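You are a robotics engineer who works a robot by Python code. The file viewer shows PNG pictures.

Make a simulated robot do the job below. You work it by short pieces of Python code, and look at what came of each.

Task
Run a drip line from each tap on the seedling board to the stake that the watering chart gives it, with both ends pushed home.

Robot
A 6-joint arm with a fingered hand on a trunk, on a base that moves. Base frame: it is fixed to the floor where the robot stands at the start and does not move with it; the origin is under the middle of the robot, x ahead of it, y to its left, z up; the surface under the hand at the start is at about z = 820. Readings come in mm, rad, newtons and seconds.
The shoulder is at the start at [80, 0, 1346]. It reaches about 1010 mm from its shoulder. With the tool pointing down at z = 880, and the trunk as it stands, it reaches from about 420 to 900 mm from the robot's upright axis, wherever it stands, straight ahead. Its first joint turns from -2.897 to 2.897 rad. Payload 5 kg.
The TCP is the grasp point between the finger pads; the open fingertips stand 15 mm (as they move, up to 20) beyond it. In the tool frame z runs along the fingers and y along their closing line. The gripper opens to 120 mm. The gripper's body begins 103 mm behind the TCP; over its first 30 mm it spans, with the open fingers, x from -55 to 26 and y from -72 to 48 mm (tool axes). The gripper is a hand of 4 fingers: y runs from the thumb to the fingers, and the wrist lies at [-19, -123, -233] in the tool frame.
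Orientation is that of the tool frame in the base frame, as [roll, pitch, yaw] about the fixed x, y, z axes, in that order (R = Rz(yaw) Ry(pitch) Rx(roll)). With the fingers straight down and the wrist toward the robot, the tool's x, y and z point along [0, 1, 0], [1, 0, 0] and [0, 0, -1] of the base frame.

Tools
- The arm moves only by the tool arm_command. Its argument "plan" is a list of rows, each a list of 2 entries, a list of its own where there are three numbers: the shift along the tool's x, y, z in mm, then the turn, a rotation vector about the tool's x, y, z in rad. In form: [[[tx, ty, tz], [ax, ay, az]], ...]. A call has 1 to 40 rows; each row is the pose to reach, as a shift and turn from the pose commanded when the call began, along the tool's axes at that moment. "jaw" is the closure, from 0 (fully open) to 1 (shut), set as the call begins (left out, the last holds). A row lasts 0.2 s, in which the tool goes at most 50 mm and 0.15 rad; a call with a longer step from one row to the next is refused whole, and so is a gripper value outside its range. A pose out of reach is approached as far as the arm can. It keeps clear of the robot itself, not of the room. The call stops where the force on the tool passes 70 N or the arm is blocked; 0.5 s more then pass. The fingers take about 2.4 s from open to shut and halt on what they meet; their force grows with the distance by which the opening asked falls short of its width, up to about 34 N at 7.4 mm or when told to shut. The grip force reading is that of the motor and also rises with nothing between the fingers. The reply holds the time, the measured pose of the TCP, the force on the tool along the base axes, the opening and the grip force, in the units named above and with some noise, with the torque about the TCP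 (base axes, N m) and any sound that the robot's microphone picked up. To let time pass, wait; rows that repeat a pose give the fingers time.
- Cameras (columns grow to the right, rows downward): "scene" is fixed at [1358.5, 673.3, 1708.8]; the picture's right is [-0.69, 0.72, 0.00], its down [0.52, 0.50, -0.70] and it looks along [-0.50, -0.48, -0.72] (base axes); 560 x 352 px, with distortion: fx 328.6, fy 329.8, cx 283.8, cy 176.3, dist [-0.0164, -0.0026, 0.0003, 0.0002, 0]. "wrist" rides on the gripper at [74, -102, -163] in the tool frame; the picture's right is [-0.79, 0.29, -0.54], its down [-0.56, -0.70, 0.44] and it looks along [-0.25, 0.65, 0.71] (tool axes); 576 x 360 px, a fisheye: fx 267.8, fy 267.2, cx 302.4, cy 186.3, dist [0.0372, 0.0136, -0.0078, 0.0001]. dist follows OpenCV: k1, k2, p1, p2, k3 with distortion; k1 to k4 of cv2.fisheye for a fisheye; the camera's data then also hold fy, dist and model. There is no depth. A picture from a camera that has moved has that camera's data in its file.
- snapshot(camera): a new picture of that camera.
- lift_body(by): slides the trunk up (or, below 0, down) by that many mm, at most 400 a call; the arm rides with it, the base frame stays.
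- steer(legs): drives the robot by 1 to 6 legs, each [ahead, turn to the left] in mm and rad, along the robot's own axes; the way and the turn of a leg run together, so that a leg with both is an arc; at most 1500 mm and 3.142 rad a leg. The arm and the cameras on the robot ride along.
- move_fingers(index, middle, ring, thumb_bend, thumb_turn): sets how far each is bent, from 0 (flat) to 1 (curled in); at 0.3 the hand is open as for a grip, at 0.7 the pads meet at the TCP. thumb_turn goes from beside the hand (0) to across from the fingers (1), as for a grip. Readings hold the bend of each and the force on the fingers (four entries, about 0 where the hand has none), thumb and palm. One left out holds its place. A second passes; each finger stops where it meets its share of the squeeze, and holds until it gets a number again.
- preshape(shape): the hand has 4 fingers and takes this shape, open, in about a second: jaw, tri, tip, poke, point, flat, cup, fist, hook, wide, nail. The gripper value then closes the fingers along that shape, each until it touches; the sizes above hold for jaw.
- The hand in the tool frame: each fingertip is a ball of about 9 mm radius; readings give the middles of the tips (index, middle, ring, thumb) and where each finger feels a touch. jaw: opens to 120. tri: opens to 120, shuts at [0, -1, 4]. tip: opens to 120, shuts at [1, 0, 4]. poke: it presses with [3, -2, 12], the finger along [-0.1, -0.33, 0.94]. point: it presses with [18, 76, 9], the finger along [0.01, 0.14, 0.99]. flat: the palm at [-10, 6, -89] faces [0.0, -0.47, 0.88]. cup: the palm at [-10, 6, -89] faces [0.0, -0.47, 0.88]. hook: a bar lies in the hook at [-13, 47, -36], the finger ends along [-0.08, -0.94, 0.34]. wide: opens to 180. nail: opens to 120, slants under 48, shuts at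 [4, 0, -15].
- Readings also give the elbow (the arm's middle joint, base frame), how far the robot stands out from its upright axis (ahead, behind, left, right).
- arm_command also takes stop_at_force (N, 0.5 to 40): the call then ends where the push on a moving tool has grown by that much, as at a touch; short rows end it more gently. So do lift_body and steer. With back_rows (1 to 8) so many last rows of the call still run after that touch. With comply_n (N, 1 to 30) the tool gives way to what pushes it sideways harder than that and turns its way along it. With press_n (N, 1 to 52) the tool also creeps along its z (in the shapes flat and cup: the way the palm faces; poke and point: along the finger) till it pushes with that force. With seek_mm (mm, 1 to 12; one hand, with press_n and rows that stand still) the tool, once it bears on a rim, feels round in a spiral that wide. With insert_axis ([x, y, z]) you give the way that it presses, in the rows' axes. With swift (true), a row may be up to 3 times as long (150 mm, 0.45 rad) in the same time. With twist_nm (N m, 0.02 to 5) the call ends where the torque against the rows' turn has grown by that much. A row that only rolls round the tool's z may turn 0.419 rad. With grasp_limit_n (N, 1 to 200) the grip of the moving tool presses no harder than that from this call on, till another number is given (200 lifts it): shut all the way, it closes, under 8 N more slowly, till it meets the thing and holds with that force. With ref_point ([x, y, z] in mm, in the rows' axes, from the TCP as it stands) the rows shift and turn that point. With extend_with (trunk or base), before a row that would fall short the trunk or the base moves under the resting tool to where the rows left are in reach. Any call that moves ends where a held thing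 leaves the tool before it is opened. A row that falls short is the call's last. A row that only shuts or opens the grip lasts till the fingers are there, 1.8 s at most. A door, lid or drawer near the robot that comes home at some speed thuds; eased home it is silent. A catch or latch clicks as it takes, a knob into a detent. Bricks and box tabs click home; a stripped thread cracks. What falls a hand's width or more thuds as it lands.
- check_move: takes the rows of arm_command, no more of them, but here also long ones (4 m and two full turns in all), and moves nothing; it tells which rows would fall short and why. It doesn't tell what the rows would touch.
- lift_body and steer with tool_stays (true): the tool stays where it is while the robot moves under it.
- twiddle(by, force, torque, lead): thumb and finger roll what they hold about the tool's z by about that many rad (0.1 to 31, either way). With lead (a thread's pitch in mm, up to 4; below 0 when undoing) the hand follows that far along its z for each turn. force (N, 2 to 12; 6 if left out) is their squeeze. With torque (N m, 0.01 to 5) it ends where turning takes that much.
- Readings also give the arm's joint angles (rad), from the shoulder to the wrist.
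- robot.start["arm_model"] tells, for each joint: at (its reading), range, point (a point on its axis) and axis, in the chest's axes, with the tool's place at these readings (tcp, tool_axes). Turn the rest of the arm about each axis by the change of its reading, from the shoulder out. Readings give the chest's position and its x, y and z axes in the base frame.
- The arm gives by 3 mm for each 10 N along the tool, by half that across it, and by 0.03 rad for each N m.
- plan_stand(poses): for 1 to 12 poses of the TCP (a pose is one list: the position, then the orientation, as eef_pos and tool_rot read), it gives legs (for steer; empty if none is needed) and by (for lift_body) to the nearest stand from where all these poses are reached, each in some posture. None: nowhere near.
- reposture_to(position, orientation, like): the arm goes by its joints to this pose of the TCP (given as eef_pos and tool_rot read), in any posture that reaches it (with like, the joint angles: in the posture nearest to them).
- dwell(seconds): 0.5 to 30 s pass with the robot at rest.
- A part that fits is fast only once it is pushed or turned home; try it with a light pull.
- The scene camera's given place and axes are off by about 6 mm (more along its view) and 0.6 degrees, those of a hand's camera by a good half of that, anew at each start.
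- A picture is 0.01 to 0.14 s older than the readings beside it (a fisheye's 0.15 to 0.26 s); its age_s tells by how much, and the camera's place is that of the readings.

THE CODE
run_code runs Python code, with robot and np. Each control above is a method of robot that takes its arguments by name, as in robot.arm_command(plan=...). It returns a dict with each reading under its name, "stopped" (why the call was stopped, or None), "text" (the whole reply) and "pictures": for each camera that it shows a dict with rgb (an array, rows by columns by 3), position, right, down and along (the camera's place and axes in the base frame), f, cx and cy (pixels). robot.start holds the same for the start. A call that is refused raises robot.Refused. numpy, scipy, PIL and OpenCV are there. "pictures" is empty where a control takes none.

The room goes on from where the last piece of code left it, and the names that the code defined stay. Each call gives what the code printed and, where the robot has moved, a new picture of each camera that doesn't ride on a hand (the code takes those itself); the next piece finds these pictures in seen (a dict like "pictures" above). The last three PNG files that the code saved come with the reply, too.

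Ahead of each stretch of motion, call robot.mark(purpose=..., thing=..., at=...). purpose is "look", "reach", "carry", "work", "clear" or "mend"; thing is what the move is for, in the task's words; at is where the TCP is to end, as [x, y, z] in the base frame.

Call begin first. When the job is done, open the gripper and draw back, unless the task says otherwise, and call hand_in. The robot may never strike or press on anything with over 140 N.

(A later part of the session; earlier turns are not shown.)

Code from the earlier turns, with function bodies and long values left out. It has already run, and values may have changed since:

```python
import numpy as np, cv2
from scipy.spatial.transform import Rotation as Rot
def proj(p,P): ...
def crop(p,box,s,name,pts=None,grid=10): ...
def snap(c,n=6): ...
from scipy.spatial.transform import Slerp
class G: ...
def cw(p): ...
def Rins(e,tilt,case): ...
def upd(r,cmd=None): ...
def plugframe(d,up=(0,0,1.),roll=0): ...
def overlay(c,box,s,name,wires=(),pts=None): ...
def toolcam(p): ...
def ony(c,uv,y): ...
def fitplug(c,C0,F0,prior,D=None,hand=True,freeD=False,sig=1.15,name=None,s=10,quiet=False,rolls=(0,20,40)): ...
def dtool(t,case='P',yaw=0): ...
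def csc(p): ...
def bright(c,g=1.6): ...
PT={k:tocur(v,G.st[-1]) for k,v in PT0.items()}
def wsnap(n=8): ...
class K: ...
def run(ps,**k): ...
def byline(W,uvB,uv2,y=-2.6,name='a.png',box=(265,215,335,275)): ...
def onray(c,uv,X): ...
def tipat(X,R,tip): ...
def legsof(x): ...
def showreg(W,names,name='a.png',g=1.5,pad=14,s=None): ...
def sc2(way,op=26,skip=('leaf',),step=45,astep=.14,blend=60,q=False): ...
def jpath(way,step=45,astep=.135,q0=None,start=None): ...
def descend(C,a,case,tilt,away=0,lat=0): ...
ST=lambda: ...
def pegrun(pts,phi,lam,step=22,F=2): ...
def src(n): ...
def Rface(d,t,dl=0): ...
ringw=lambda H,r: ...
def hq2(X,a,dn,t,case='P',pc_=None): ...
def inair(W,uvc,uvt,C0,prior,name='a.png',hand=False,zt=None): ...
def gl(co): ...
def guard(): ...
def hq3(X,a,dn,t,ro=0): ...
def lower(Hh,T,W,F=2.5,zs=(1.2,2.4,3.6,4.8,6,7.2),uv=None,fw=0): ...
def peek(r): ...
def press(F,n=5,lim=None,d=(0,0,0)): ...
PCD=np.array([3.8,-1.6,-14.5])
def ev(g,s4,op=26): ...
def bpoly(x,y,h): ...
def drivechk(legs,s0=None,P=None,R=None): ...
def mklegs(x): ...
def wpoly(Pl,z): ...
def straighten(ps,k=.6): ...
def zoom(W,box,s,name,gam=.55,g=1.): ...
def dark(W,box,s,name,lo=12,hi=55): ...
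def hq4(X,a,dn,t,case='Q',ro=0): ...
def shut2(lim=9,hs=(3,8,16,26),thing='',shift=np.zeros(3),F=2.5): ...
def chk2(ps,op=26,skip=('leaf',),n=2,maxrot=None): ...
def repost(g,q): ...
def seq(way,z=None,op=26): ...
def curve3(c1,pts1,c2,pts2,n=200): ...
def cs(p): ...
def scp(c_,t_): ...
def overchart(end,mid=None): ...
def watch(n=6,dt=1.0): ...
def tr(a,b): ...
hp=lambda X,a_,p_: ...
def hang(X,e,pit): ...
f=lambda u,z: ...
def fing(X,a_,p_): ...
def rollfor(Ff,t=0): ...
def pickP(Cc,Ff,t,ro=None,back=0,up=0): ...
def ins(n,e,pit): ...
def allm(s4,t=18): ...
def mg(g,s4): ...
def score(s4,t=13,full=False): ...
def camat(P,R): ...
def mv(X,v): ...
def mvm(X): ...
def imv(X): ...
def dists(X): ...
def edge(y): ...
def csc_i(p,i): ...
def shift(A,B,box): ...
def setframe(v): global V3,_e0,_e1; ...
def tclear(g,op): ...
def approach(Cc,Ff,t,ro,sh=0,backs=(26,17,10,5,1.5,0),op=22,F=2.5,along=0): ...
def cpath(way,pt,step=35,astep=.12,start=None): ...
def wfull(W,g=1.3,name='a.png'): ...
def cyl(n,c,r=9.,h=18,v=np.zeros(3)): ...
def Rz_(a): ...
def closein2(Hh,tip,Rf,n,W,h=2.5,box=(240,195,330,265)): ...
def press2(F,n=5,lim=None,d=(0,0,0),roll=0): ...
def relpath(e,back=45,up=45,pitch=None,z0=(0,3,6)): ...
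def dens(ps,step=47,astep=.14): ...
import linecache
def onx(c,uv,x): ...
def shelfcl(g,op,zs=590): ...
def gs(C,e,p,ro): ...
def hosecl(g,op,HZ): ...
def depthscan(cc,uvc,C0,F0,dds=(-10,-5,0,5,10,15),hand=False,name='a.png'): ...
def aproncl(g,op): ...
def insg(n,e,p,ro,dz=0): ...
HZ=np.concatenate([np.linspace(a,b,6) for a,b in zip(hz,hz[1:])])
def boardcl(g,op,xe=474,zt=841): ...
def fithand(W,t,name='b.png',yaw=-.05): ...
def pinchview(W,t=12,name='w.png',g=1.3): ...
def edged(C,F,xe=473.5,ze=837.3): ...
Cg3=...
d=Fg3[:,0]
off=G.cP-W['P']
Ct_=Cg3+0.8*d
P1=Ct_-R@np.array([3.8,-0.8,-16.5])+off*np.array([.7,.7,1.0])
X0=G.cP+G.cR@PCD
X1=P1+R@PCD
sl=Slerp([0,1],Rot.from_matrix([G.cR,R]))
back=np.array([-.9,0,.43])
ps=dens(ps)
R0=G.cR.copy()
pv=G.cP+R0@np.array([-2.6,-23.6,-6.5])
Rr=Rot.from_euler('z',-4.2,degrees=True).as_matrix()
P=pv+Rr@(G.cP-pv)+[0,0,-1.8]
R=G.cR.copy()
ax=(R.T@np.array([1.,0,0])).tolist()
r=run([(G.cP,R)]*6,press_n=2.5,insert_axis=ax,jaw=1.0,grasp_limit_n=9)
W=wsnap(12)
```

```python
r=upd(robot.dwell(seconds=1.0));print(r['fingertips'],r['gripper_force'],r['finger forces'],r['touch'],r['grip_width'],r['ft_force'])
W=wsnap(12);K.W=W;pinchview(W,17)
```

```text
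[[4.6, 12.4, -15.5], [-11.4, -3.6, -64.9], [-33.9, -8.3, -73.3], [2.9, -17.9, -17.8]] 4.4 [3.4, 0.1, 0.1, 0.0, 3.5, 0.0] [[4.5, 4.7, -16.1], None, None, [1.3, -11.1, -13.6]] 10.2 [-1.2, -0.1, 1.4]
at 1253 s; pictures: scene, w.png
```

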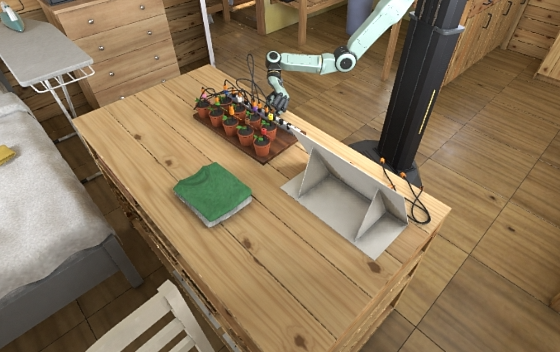

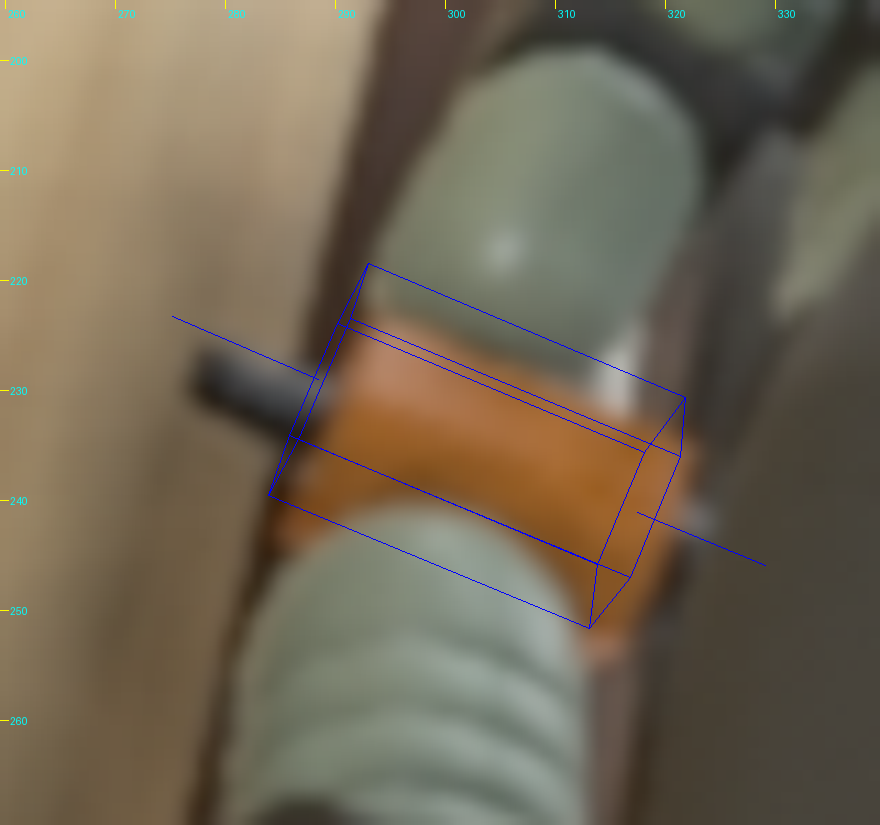

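```python
r=run([(G.cP,G.cR)]*5,jaw=1.0,grasp_limit_n=12);print(r['fingertips'],r['gripper_force'])
W=wsnap(12);K.W=W;pinchview(W,17)
```

```text
t 1254.4 P [476.0, -242.7, 829.2] F [-0.5, -0.4, 0.7] w 9.9 ff 4.1 4.2 ['mean force: [-0.87, -0.16, 1.12]', 'touch: [[6.6, 5.6, -14.7], -, -, [2.5, -10.0, -14.7]]'] 
[[6.2, 12.0, -14.4], [-10.0, -3.4, -67.8], [-32.8, -5.1, -76.4], [3.0, -17.1, -17.2]] 6.0
at 1254 s; pictures: scene, w.png
```

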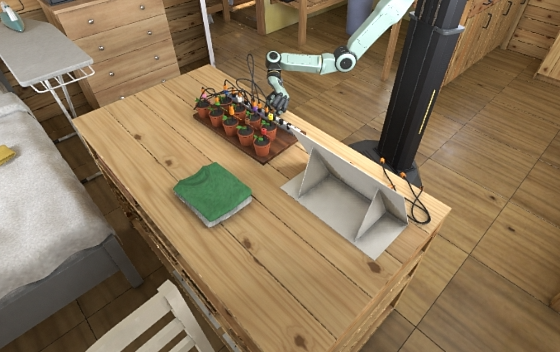

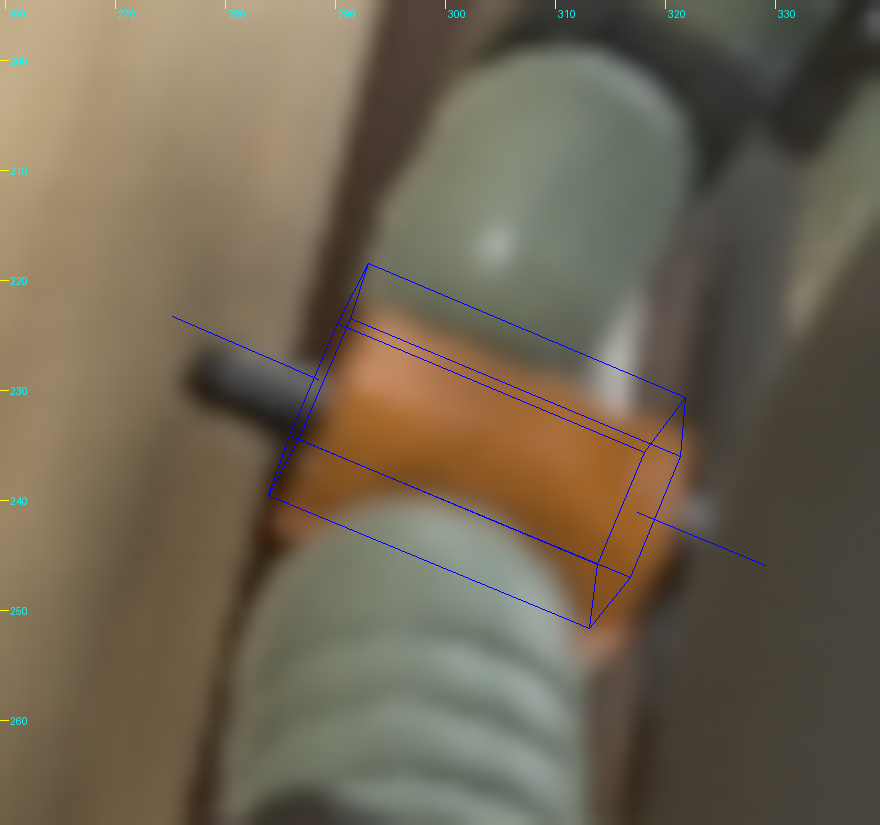

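```python
r=run([(G.cP,G.cR)]*5,jaw=1.0,grasp_limit_n=20);print(r['fingertips'],r['gripper_force'],r['text'][-200:])
W=wsnap(12);K.W=W;pinchview(W,17)
```

```text
t 1255.5 P [476.0, -242.6, 829.1] F [-0.2, -0.4, 1.3] w 9.0 ff 8.2 8.0 ['mean force: [-0.84, 0.02, 1.36]', 'touch: [[4.7, 4.5, -15.9], -, -, [1.4, -9.8, -15.0]]'] 
[[5.4, 12.1, -15.4], [-10.8, -3.2, -69.1], [-33.0, -4.2, -78.0], [3.0, -17.1, -17.2]] 9.4  y, heading: [-173.8, 57.1, -0.418]
stands out: [736.0, 296.0, 338.0, 338.0]
chest position: [-173.5, 56.3, 1320.2]
chest axes: [[0.9139, -0.406, 0.0001], [0.406, 0.9139, 0.0001], [-0.0001, 0.0, 1.0]]
at 1256 s; pictures: scene, w.png
```

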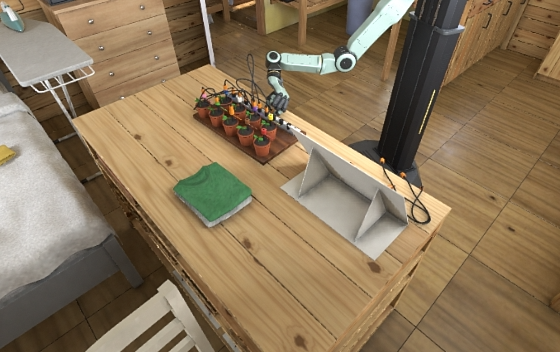

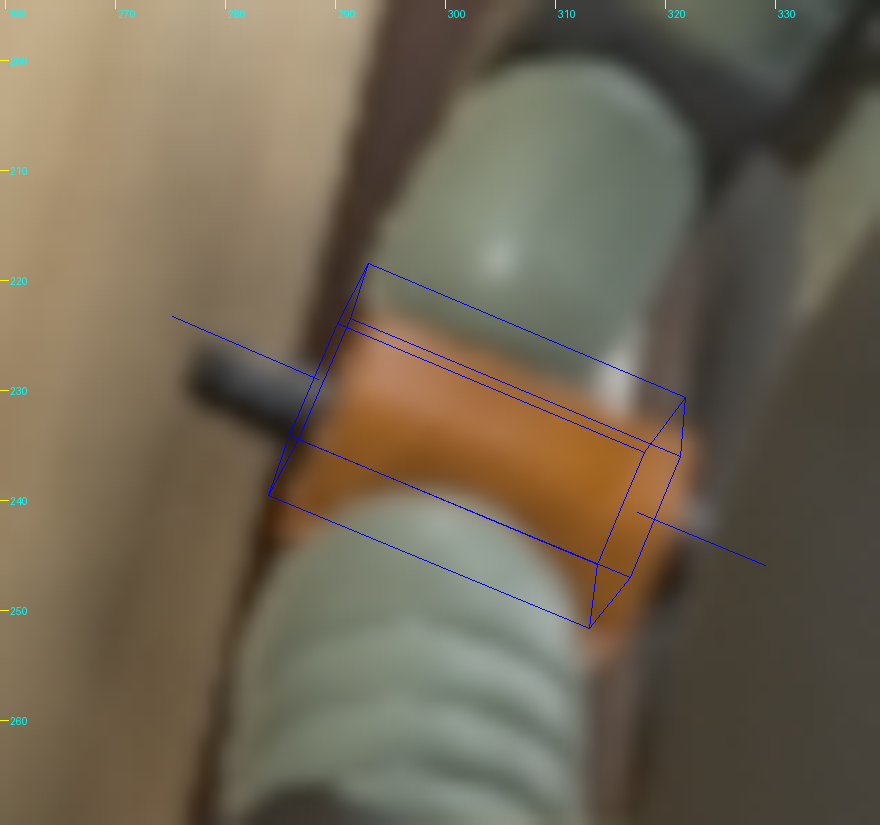

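```python
X0=G.cP+G.cR@PCD
way=[gs(X0+[-9,1,9],4,44,10),gs((442,-220,888),-12,36,7),gs((455,-168,955),-34,26,4)]
ps=dens(cpath(way,PCD,step=24));ps.append(ps[-1]);assert chk2(ps,10,('leaf','board'))
robot.mark(purpose='carry',thing='drip line from tap 4 to the brown stake',at=ins('brown',-45,20)[0].round().tolist())
r=run(ps);print(r['fingertips'],r['gripper_force'])
W=wsnap(10);K.W=W;pinchview(W,17,g=1.5);S=snap('scene',8);cS=csc(S);crop(S,(205,30,335,140),10,'s.png')
```

```text
turn 0.70 net 0.70 way 149 q7 -2.39..-1.83
rows 10 marg 0.35 maxdq 0.18 [(21.6, 'table', 'hand', 0), (43.2, 't4', 'hand', 0)] ok
t 1257.9 P [469.9, -174.7, 954.2] F [-0.4, 0.6, 0.3] w 7.3 ff 8.6 8.5 ['touch: [[5.2, 4.1, -15.7], -, -, [2.7, -10.1, -14.7]]'] 
[[4.7, 10.7, -14.9], [-10.8, -3.2, -69.1], [-33.0, -4.2, -78.0], [3.3, -16.9, -16.1]] 8.8
at 1259 s; pictures: scene, w.png, s.png
```

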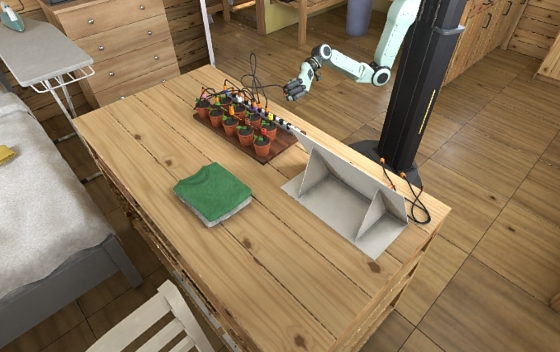

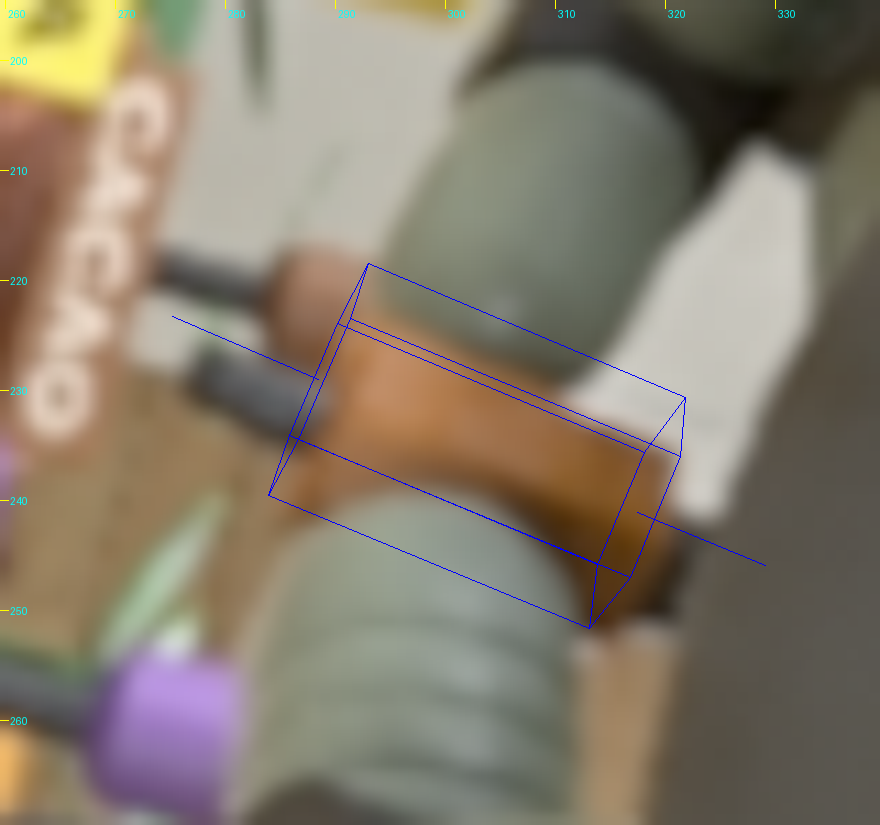

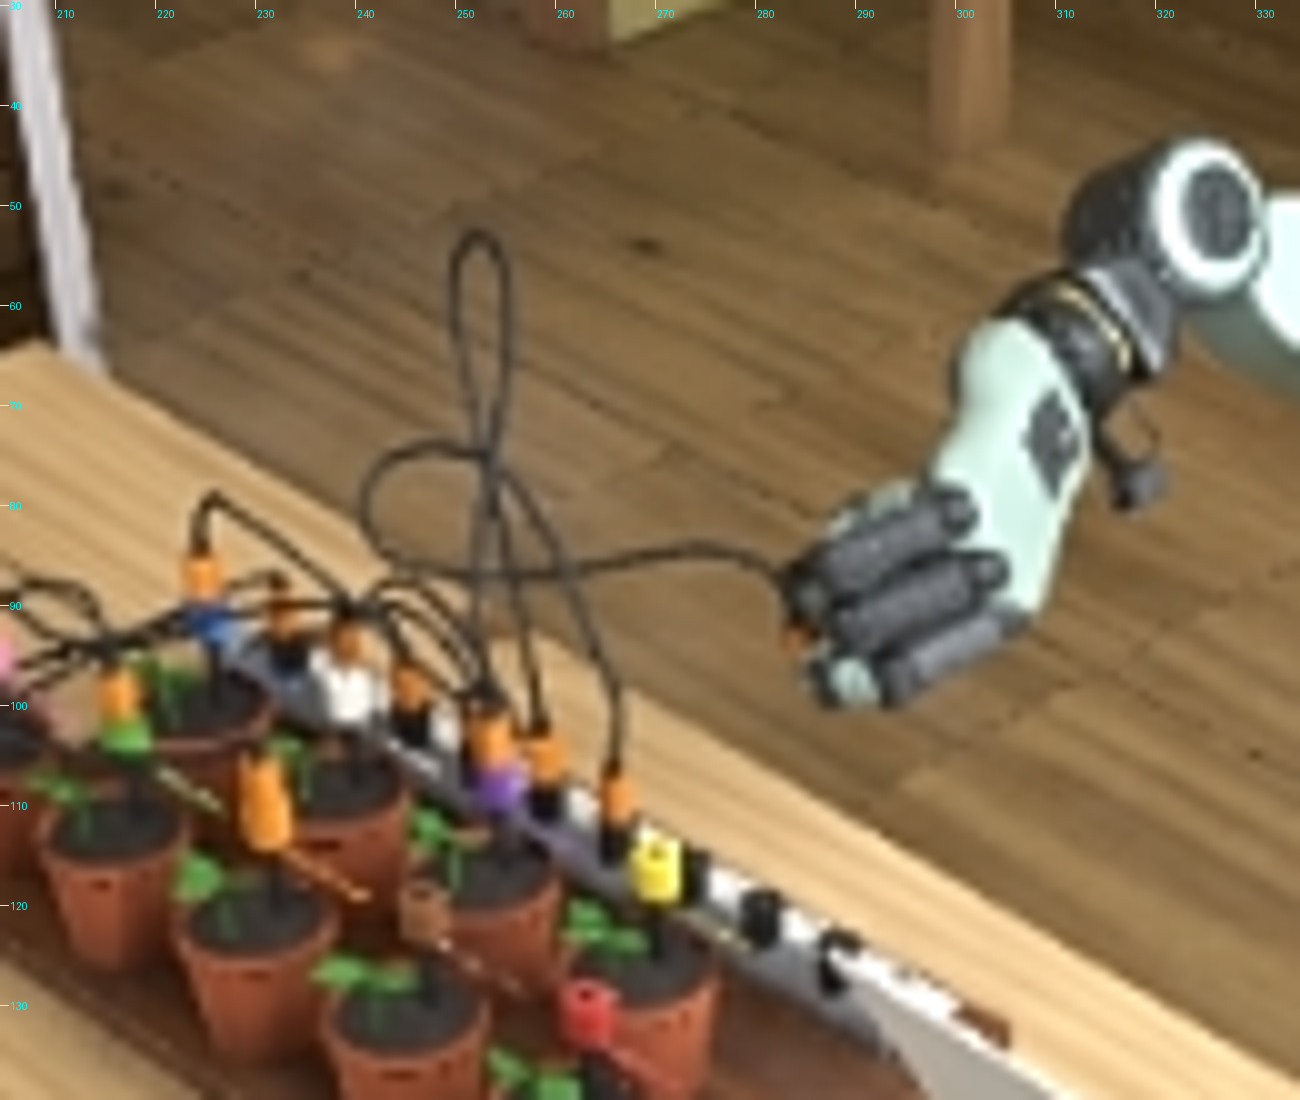

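```python
byline(W,(318.5,244.5),(277,228),y=-3.0,name=None)
K.tip=ony(toolcam(W),(277,228),-4.0);print(K.tip)
BRW=PT['brown']+[1.1,-1.1,.8];e=-45
hov=tipat(BRW+[0,0,13],Rins(e,15,'P')@Rz_(4),K.tip)
way=[tipat((520,-128,990),Rins(-43,22,'P')@Rz_(4),K.tip),tipat((610,-135,995),Rins(e,18,'P')@Rz_(4),K.tip),tipat(BRW+[-14,8,23],Rins(e,15,'P')@Rz_(4),K.tip),hov]
ps=dens(cpath(way,K.tip,step=28));ps.append(ps[-1]);assert chk2(ps,10,('leaf',),n=4)
r=run(ps)
W=wsnap(12);K.W=W;c=cw(W);print(proj(c,BRW),r['gripper_force']);crop(bright(W,1.5),(235,190,335,265),11,'w.png');S=snap('scene',6);cS=csc(S);crop(S,(205,30,325,140),10,'s.png')
overlay(cw(bright(W,1.4)),(150,30,360,360),4,'a.png',[cyl(n,c,8.8,16,np.array([1.1,-1.1,.8])) for n in('brown','yellow','red','purple','orange')])
```

```text
C [  1.5  -3.  -14.5] tilt 19.1 tip [20.9 -3.  -7.7] len 31.3
[21.19 -4.   -9.41]
turn 0.30 net 0.27 way 274 q7 -1.77..-1.42
rows 13 marg 0.35 maxdq 0.13 [(22.9, 'brown', 'hand', 11), (28.0, 'purple', 'hand', 11), (30.2, 'h_A', 'hand', 11), (37.2, 'yellow', 'hand', 11)] ok
t 1265.3 P [696.3, -181.9, 977.6] F [0.3, 0.4, 0.1] w 8.0 ff 8.5 8.8 ['touch: [[6.1, 5.6, -15.2], -, -, [4.1, -9.3, -14.6]]'] 
[257.85 221.24] 9.1
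at 1266 s; pictures: scene, w.png, s.png, a.png
```

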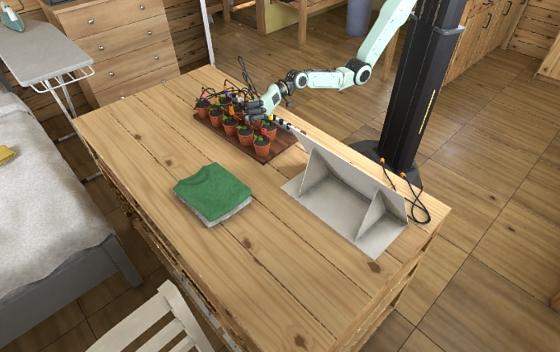

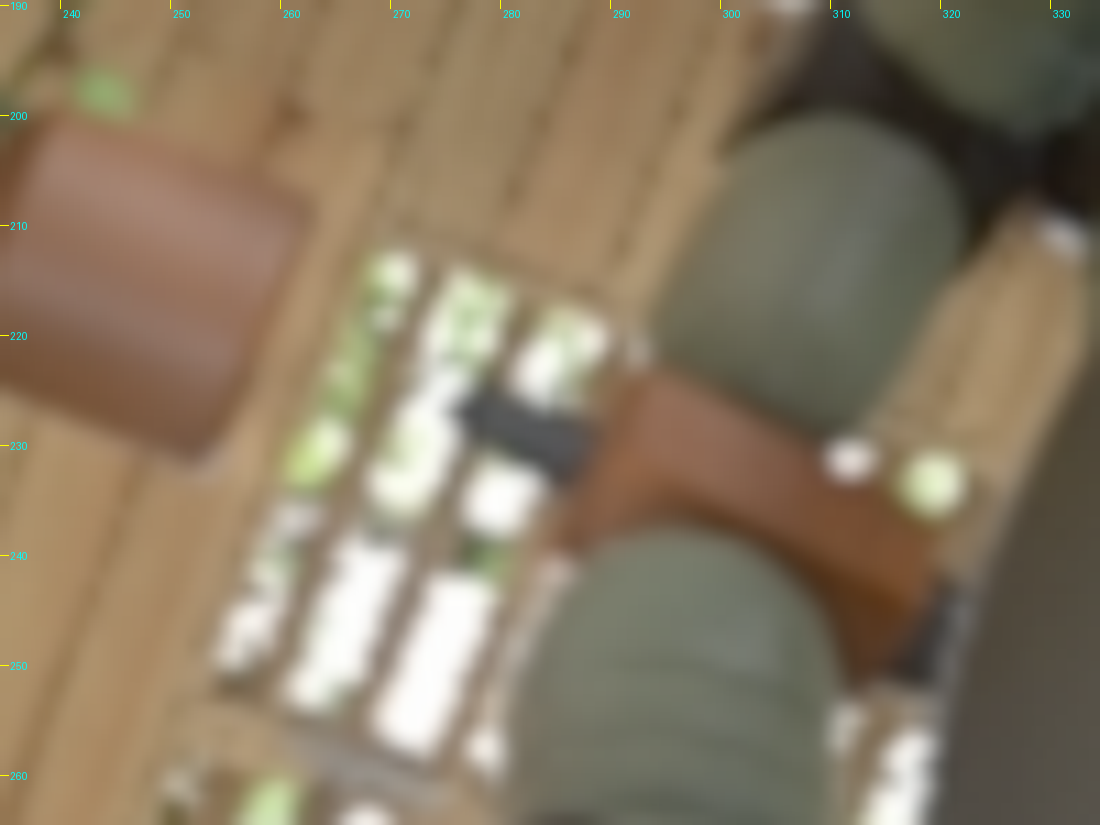

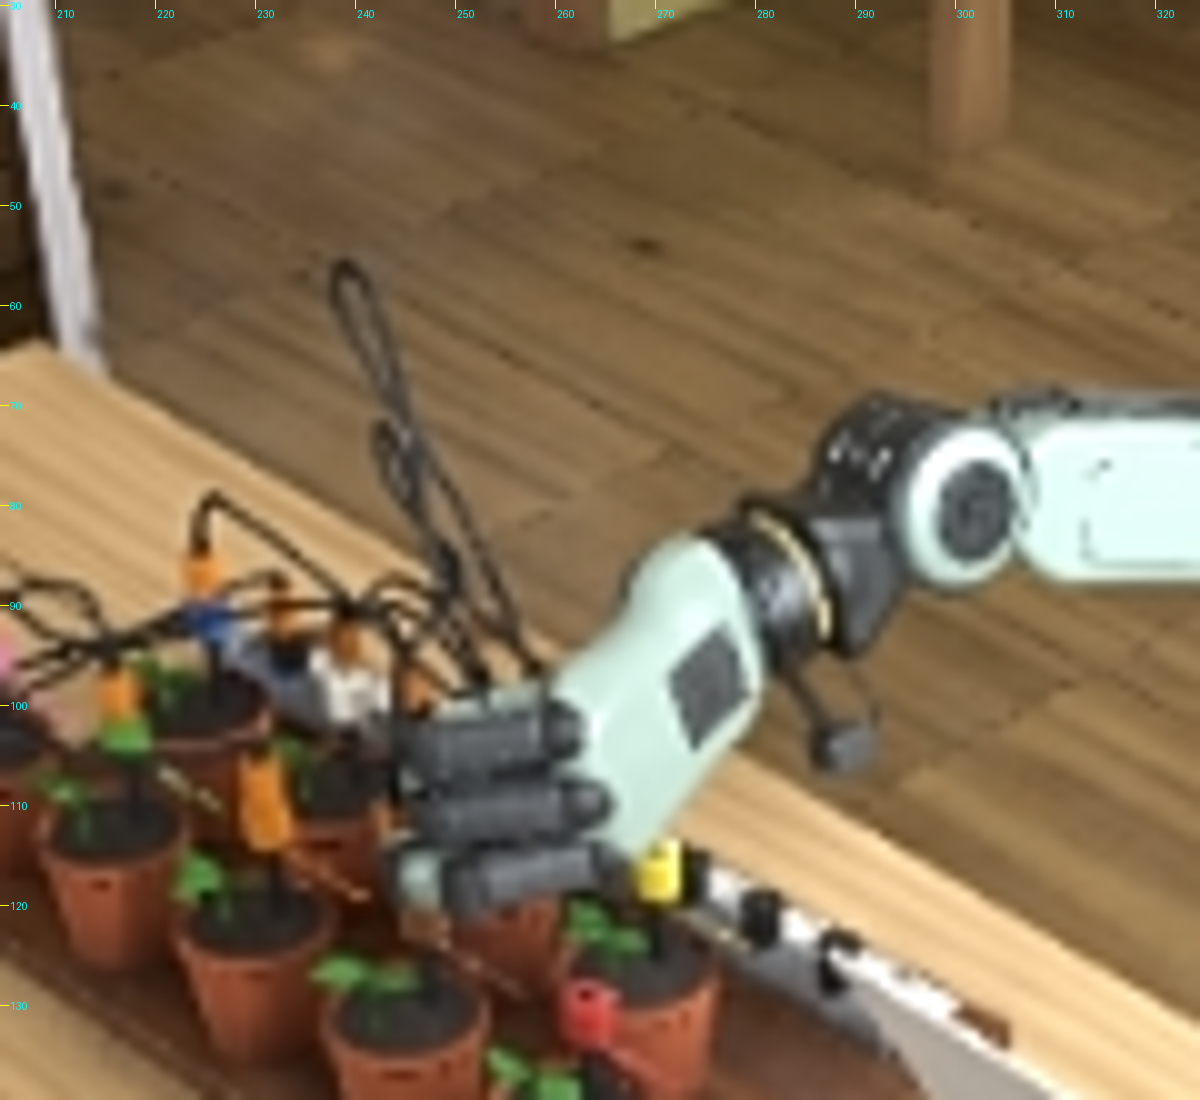

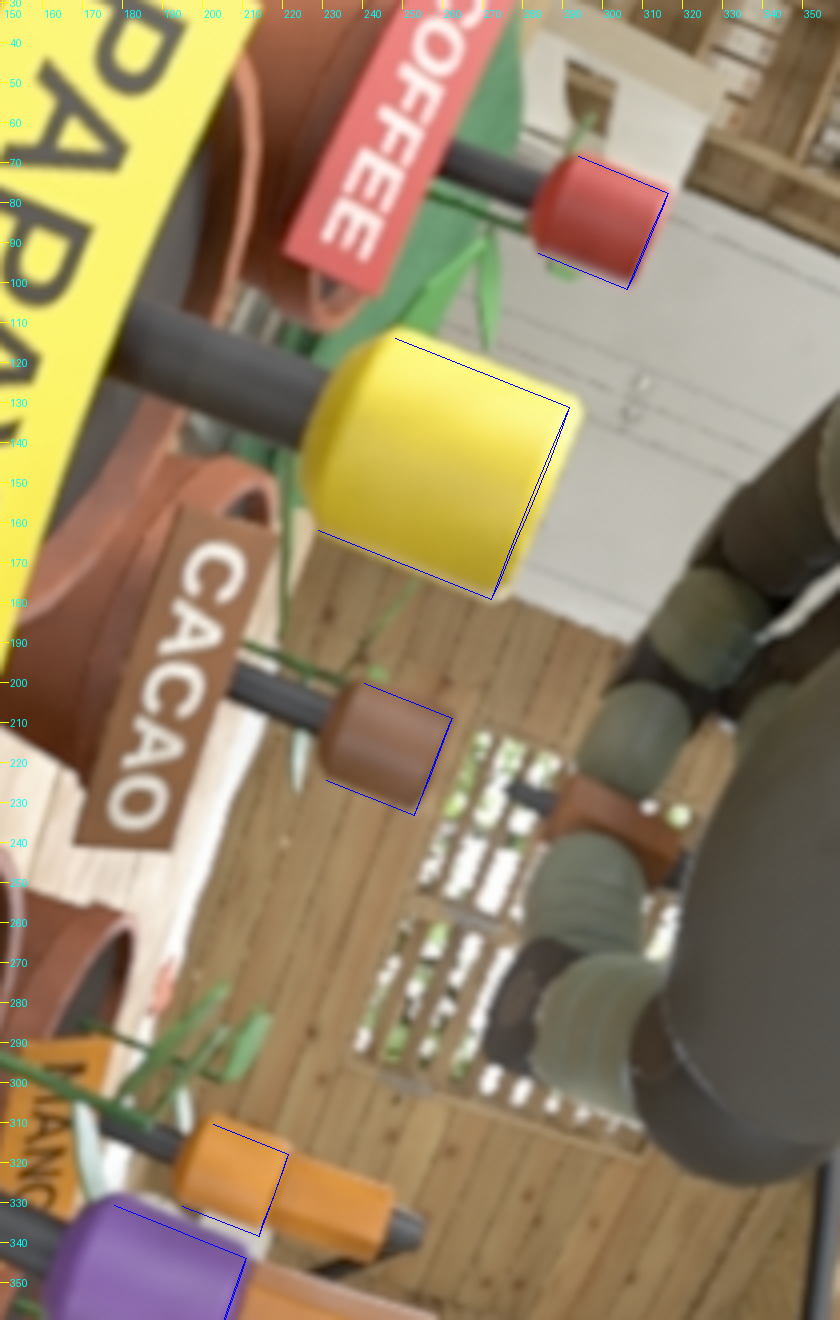

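```python
Hh=onray(c,(258.5,220.5),BRW);tip=ony(toolcam(W),(276.3,226.5),-4.2);K.tip=tip;K.Ch=np.array([2,-2,-13.]);print(Hh-PT['brown'],tip,(W['P']+W['R']@tip-Hh).round(1))
W=closein2(Hh,tip,Rins(-45,12,'P')@Rz_(4),'brown',W,h=2.5)
```

```text
[ 1.27 -0.49  1.03] [ 22.54  -4.2  -10.9 ] [ 1.8  0.1 12.8]
rows 3 margin 1.20 maxdq 0.07 elbow zmin 975 qend [-0.18  0.47  0.    1.36  0.27 -0.4  -1.65]
  clear [(22.7, 'yellow', 'hand', 1), (23.5, 'purple', 'hand', 1), (25.6, 'red', 'hand', 1)]
t 1266.8 P [691.6, -181.8, 966.4] F [0.1, 0.0, -0.8] w 7.9 ff 8.2 8.5 ['touch: [[5.7, 5.3, -15.8], -, -, [3.7, -8.7, -15.3]]'] 
pred hole [274.7 224.3]
at 1267 s; pictures: scene, w.png
```

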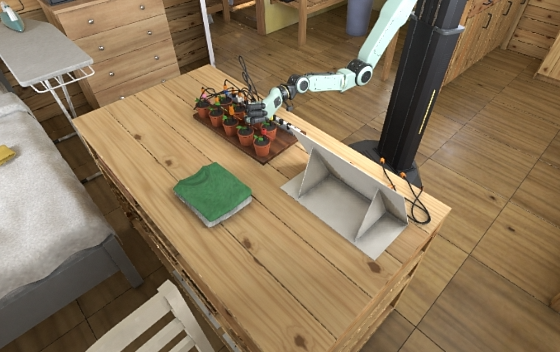

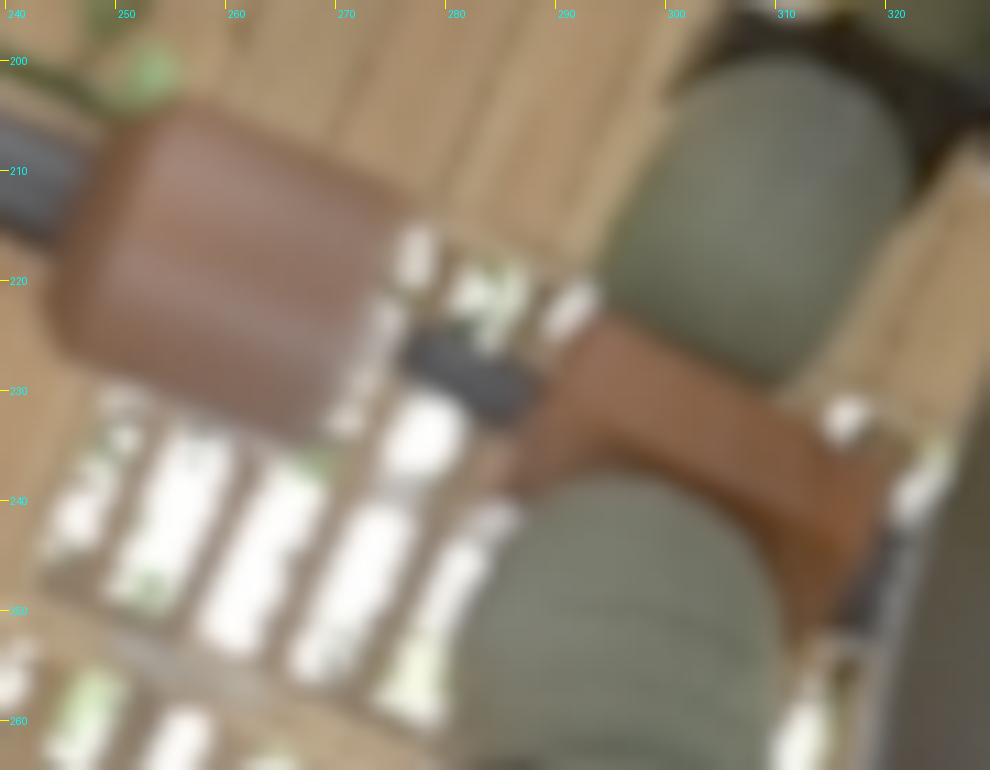

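```python
c=cw(W);H2_=onray(c,(272.5,224.2),Hh);tip=ony(toolcam(W),(276.3,226.3),-4.2);T=W['P']+W['R']@tip;print((H2_-Hh).round(1),(T-H2_).round(1))
W=lower(H2_,T,W,F=2.0,zs=(1.2,2.4,3.6,4.8,6,7.2,8.4))
```

```text
[-0.  -0.5 -1.4] [-0.9 -0.1  2.9]
lat 0.3 fwd 0.9
t 1268.3 P [691.4, -181.7, 964.2] F [-1.0, 0.1, 0.5] w 8.1 ff 8.3 8.8 ['touch: [[5.4, 4.8, -16.3], -, -, [4.2, -8.9, -15.4]]'] stopped in row 4: the force on the tool changed by as much as was aske
depth -0.8 [[5.4, 4.8, -16.3], None, None, [4.2, -8.9, -15.4]]
at 1269 s; pictures: scene, w.png
```

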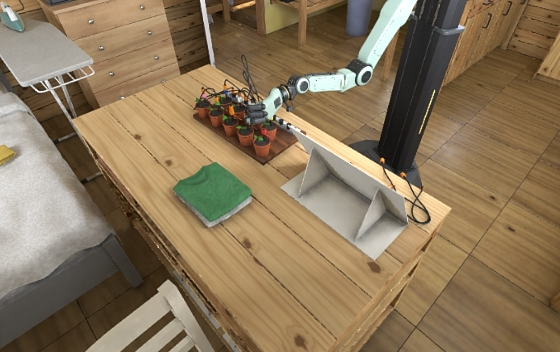

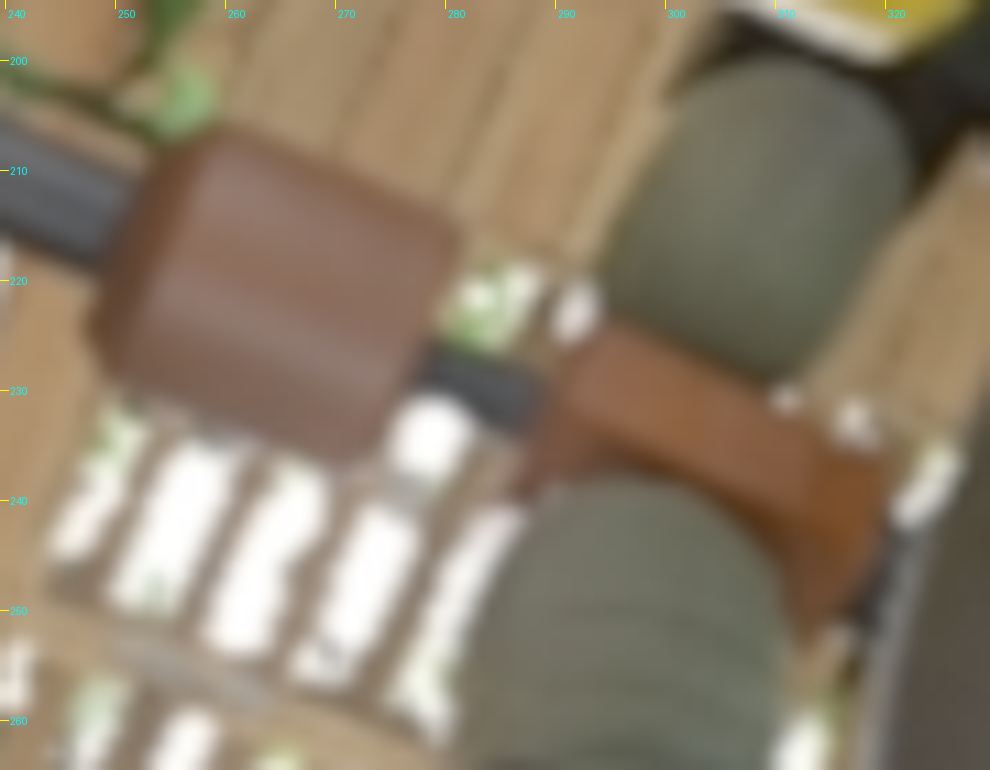

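```python
tc=toolcam(W);mid=np.array([4.6,-2.0,-15.6])
for yw in(-.12,-.06,0,.06,.12):
    t0=14+yw*85;d0=dtool(t0,'P',yw);C0=ony(tc,(303,239),-2)
    C,F,k=fitplug(tc,C0,plugframe(d0/np.linalg.norm(d0),up=(0,1.,0)),lambda C,F:np.r_[((C+F[:,0]*((mid-C)@F[:,0]))[1]-mid[1])/.2,(F[1,0]-yw)/.005],name='a.png' if yw==0 else None,quiet=True,sig=1.25,rolls=(0,30),s=9,hand=True)
    T=C+20.5*F[:,0];print(yw,round(k,4),C.round(1),np.degrees(np.arcsin(F[2,0])).round(1),T.round(1),(W['P']+W['R']@T-H2_).round(1))
crop(bright(W,1.9),(268,212,312,250),20,'w.png')
```

```text
-0.12 0.1459 [  2.5  -1.5 -11. ] -1.0 [ 22.8  -4.  -11.4] [-0.3  0.9  0.7]
-0.06 0.1486 [  1.7  -1.6 -11.3] 4.3 [22.1 -2.9 -9.8] [1.7 0.4 1.2]
0 0.1387 [  1.2  -1.8 -12. ] 11.7 [21.3 -1.8 -7.9] [ 3.9 -0.4  1.6]
0.06 0.1251 [  1.1  -1.9 -12.2] 16.9 [20.6 -0.7 -6.3] [ 5.9 -0.8  2.1]
0.12 0.1243 [  1.1  -2.1 -12.7] 23.8 [19.6  0.4 -4.5] [ 8.  -1.5  2.7]
at 1269 s; pictures: a.png, w.png
```

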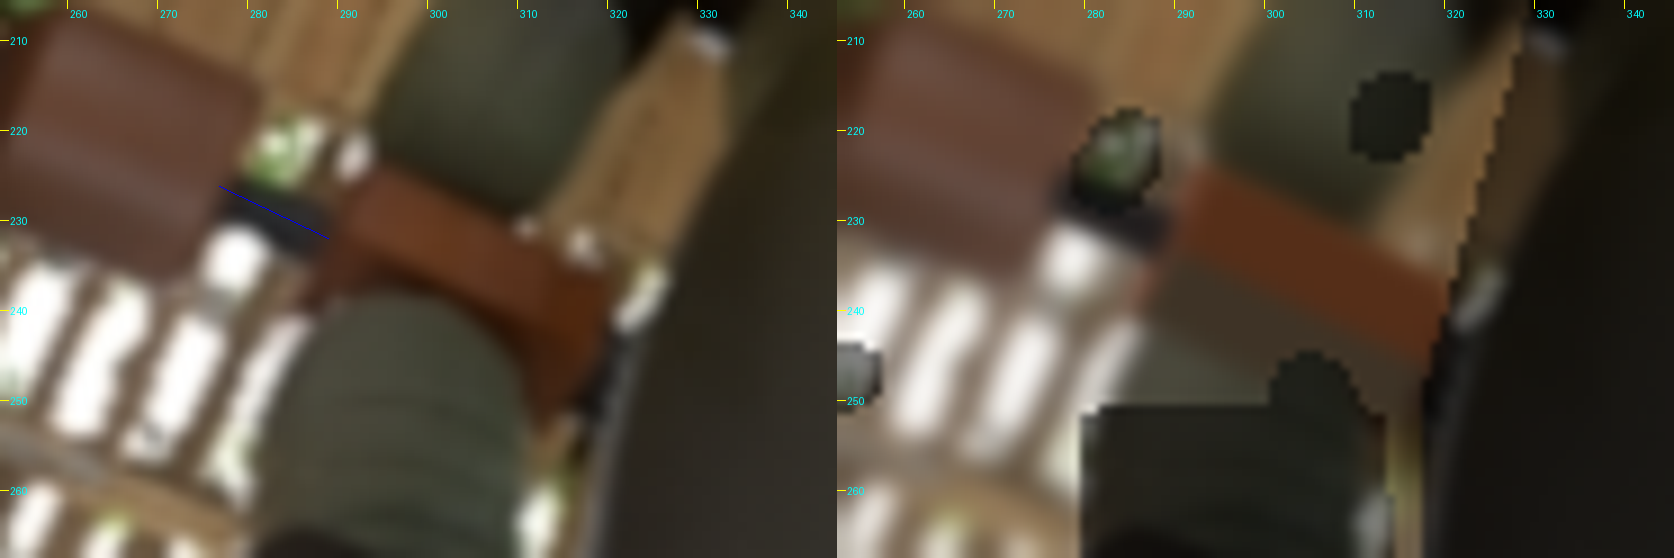

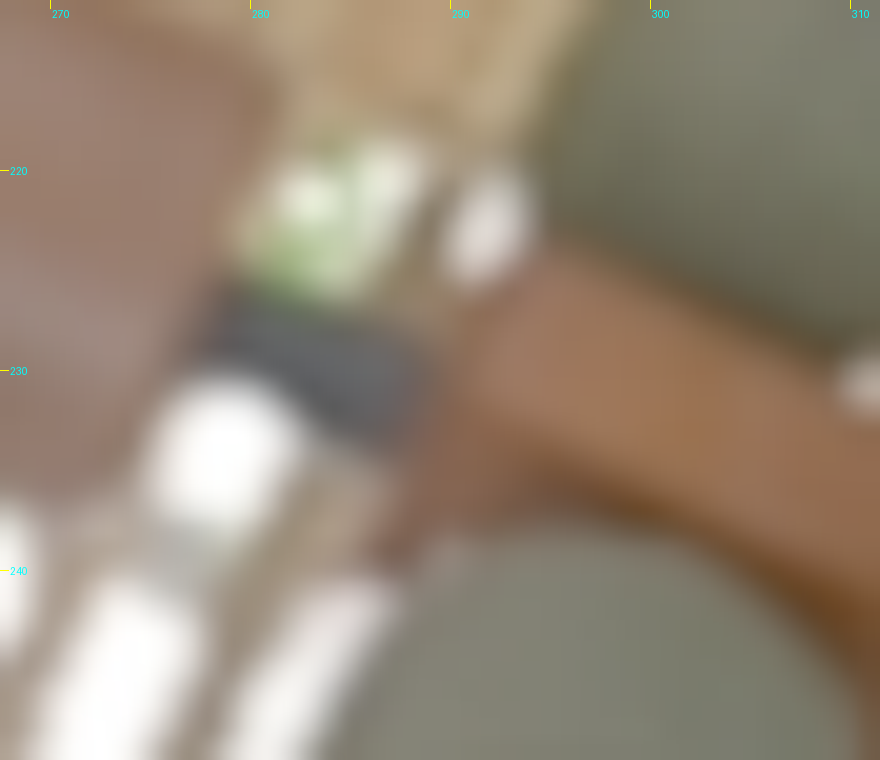

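```python
tip=ony(toolcam(W),(277,227.4),-1.2);K.tip=tip;c=cw(W);H3=onray(c,(276.7,226.3),H2_);T=W['P']+W['R']@tip;print(tip,(T-H3).round(1))
X=G.cP+G.cR@tip;X1=X+(H3-T)*[1,1,0];R=Rins(-45,16,'P')@Rz_(1);Rm=Slerp([0,1],Rot.from_matrix([G.cR,R]))(.3).as_matrix()
ps=[tipat(X+[0,0,2],Rm,tip),tipat(X1+[0,0,2.2],R,tip),tipat(X1+[0,0,2.2],R,tip)]
r=run(ps);W=wsnap(12);K.W=W;crop(bright(W,1.7),(240,195,330,265),11,'w.png');print(proj(cw(W),H3))
```

```text
[20.17 -1.2  -5.59] [ 6.  -2.3  1.2]
Traceback (most recent call last):
  File "code769", line 4, in <module>
    r=run(ps);W=wsnap(12);K.W=W;crop(bright(W,1.7),(240,195,330,265),11,'w.png');print(proj(cw(W),H3))
  File "code128", line 4, in run
    c=ps[i:i+40];r=robot.arm_command(plan=rows(c),**k);upd(r)
                                                       ~~~^^^
  File "code18", line 4, in upd
    _upd(r,cmd);a=r['chest axes'][0];G.head=np.arctan2(a[1],a[0]);return r
    ~~~~^^^^^^^
TypeError: 'numpy.ndarray' object is not callable
at 1273 s; pictures: scene
```

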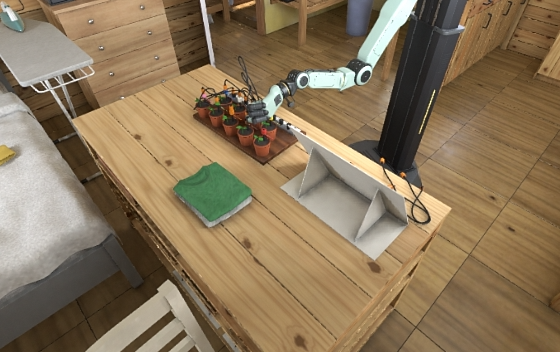

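```python
import re
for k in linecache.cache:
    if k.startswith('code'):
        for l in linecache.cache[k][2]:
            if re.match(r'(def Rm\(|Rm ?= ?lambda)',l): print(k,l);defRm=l
exec(defRm)
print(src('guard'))
G.cP,G.cR=ps[-1]
W=wsnap(12);K.W=W;crop(bright(W,1.7),(240,195,330,265),11,'w.png');print(proj(cw(W),H3),W['P']-G.cP)
KEEP={k:v for k,v in globals().items() if callable(v) and not k.startswith('__')}
def heal():
    g=globals()
    for k,v in KEEP.items():
        if not callable(g.get(k)): g[k]=v;print('healed',k)
    guard()
print(sorted(k for k in KEEP if len(k)<=3))
```

```text
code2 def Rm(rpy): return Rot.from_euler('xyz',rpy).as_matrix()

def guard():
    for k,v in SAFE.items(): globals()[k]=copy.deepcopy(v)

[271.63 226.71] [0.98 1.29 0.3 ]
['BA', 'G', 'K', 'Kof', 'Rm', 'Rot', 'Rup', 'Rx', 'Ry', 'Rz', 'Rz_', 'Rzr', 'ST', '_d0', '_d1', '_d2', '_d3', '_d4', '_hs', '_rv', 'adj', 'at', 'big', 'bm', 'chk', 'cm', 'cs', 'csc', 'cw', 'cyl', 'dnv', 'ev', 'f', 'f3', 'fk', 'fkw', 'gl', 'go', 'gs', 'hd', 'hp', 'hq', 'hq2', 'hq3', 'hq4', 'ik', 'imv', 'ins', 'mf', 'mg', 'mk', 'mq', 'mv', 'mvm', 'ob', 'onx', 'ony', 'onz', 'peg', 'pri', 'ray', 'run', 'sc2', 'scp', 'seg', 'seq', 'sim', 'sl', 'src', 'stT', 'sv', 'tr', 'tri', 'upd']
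at 1273 s; pictures: w.png
```

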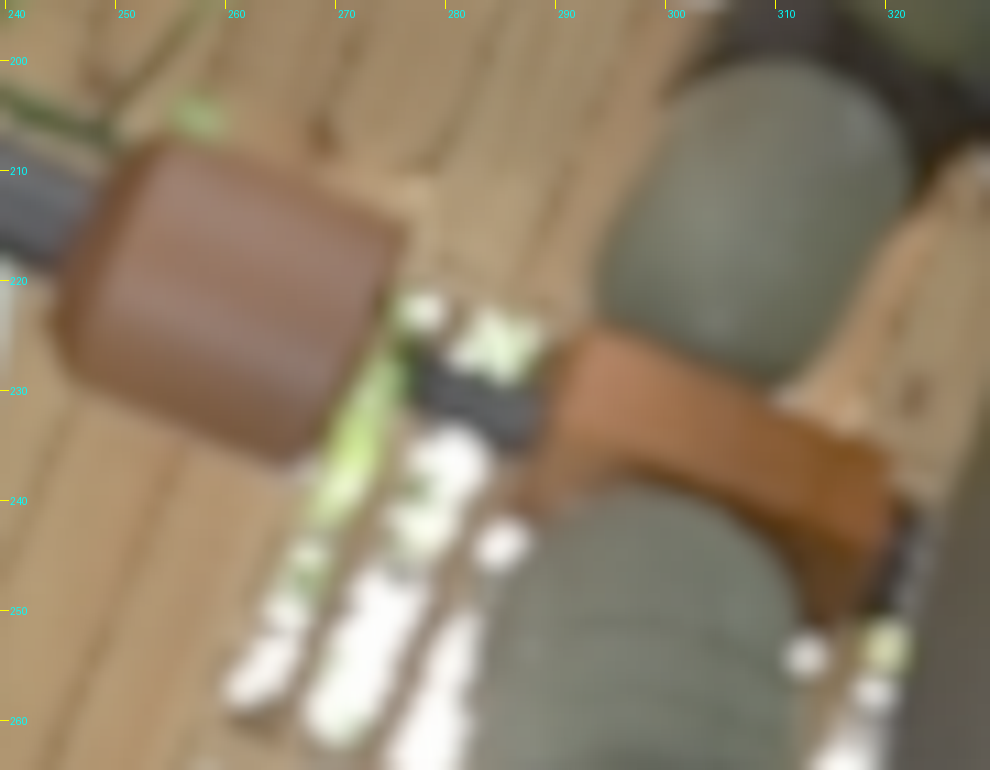

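```python
c=cw(W);H2_=onray(c,(271.7,226.1),H3);tip=ony(toolcam(W),(276.3,229.3),-1.8);T=W['P']+W['R']@tip;print(tip,(T-H2_).round(1))
W=lower(H2_,T,W,F=2.0,zs=(1.2,2.4,3.6,4.8,6,7.2,8.4))
```

```text
[19.56 -1.8  -3.87] [-0.8 -0.6  3.9]
lat 0.8 fwd 0.6
t 1274.6 P [687.7, -178.6, 963.5] F [-0.4, -1.0, 1.6] w 8.4 ff 9.3 9.6 ['touch: [[4.4, 5.4, -15.9], -, -, [2.4, -9.3, -15.4]]'] stopped in row 6: the force on the tool changed by as much as was aske
depth -1.4 [[4.4, 5.4, -15.9], None, None, [2.4, -9.3, -15.4]]
at 1275 s; pictures: scene, w.png
```

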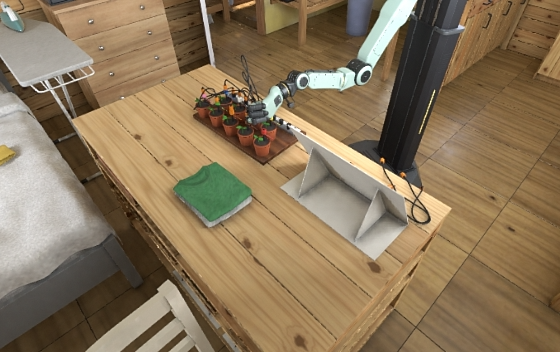

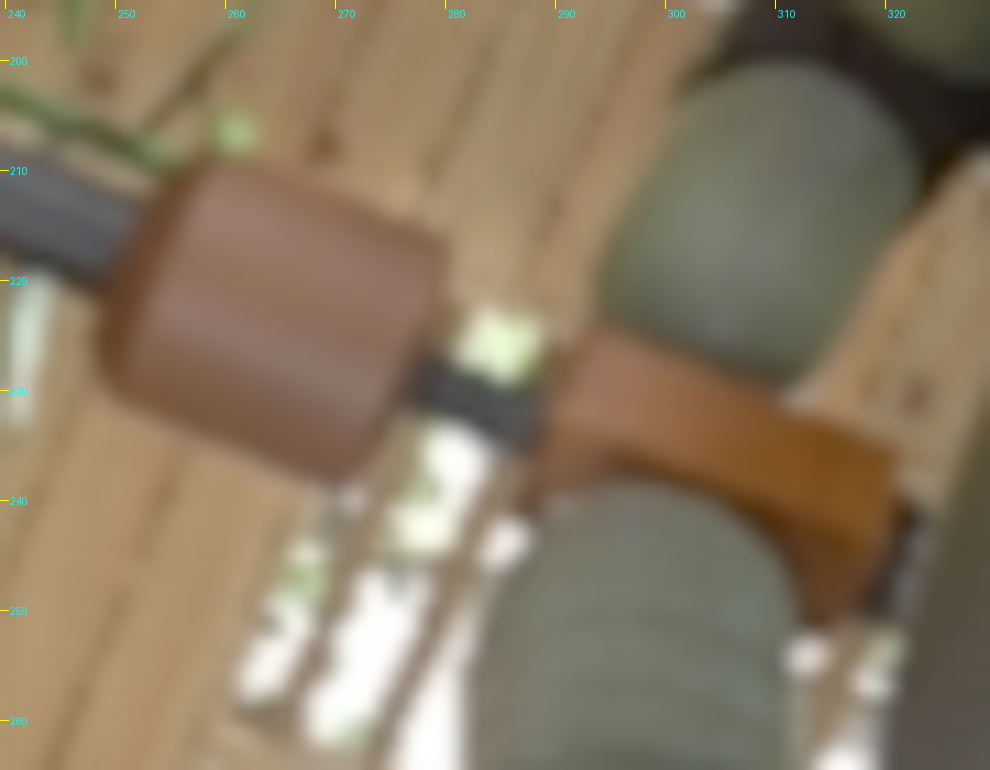

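```python
tip=ony(toolcam(W),(276.6,229.5),-0.8);K.tip=tip;c=cw(W);H3=onray(c,(275.6,227.7),H2_);T=W['P']+W['R']@tip;print(tip,(T-H3).round(1),'lat',(H3-T)@K.lat,'fwd',(H3-T)@K.v)
X=G.cP+G.cR@tip;X1=X+K.lat*((H3-T)@K.lat)-3.0*K.v;R=Rins(-45,21,'P')@Rz_(0)
ps=[tipat(X+[0,0,2.6],G.cR,tip),tipat(X1+[0,0,2.8],R,tip),tipat(X1+[0,0,2.8],R,tip)]
r=run(ps);W=wsnap(12);K.W=W;crop(bright(W,1.7),(240,195,330,265),11,'w.png');print(proj(cw(W),H3))
```

```text
[18.78 -0.8  -2.23] [ 1.7 -1.4  1.2] lat 0.9163279805614907 fwd -2.015823027449091
t 1275.5 P [686.0, -178.0, 964.4] F [-0.8, 0.0, 0.1] w 7.8 ff 8.4 8.6 ['touch: [[4.5, 5.9, -16.6], -, -, [3.2, -9.4, -16.0]]'] 
[271.96 229.64]
at 1276 s; pictures: scene, w.png
```

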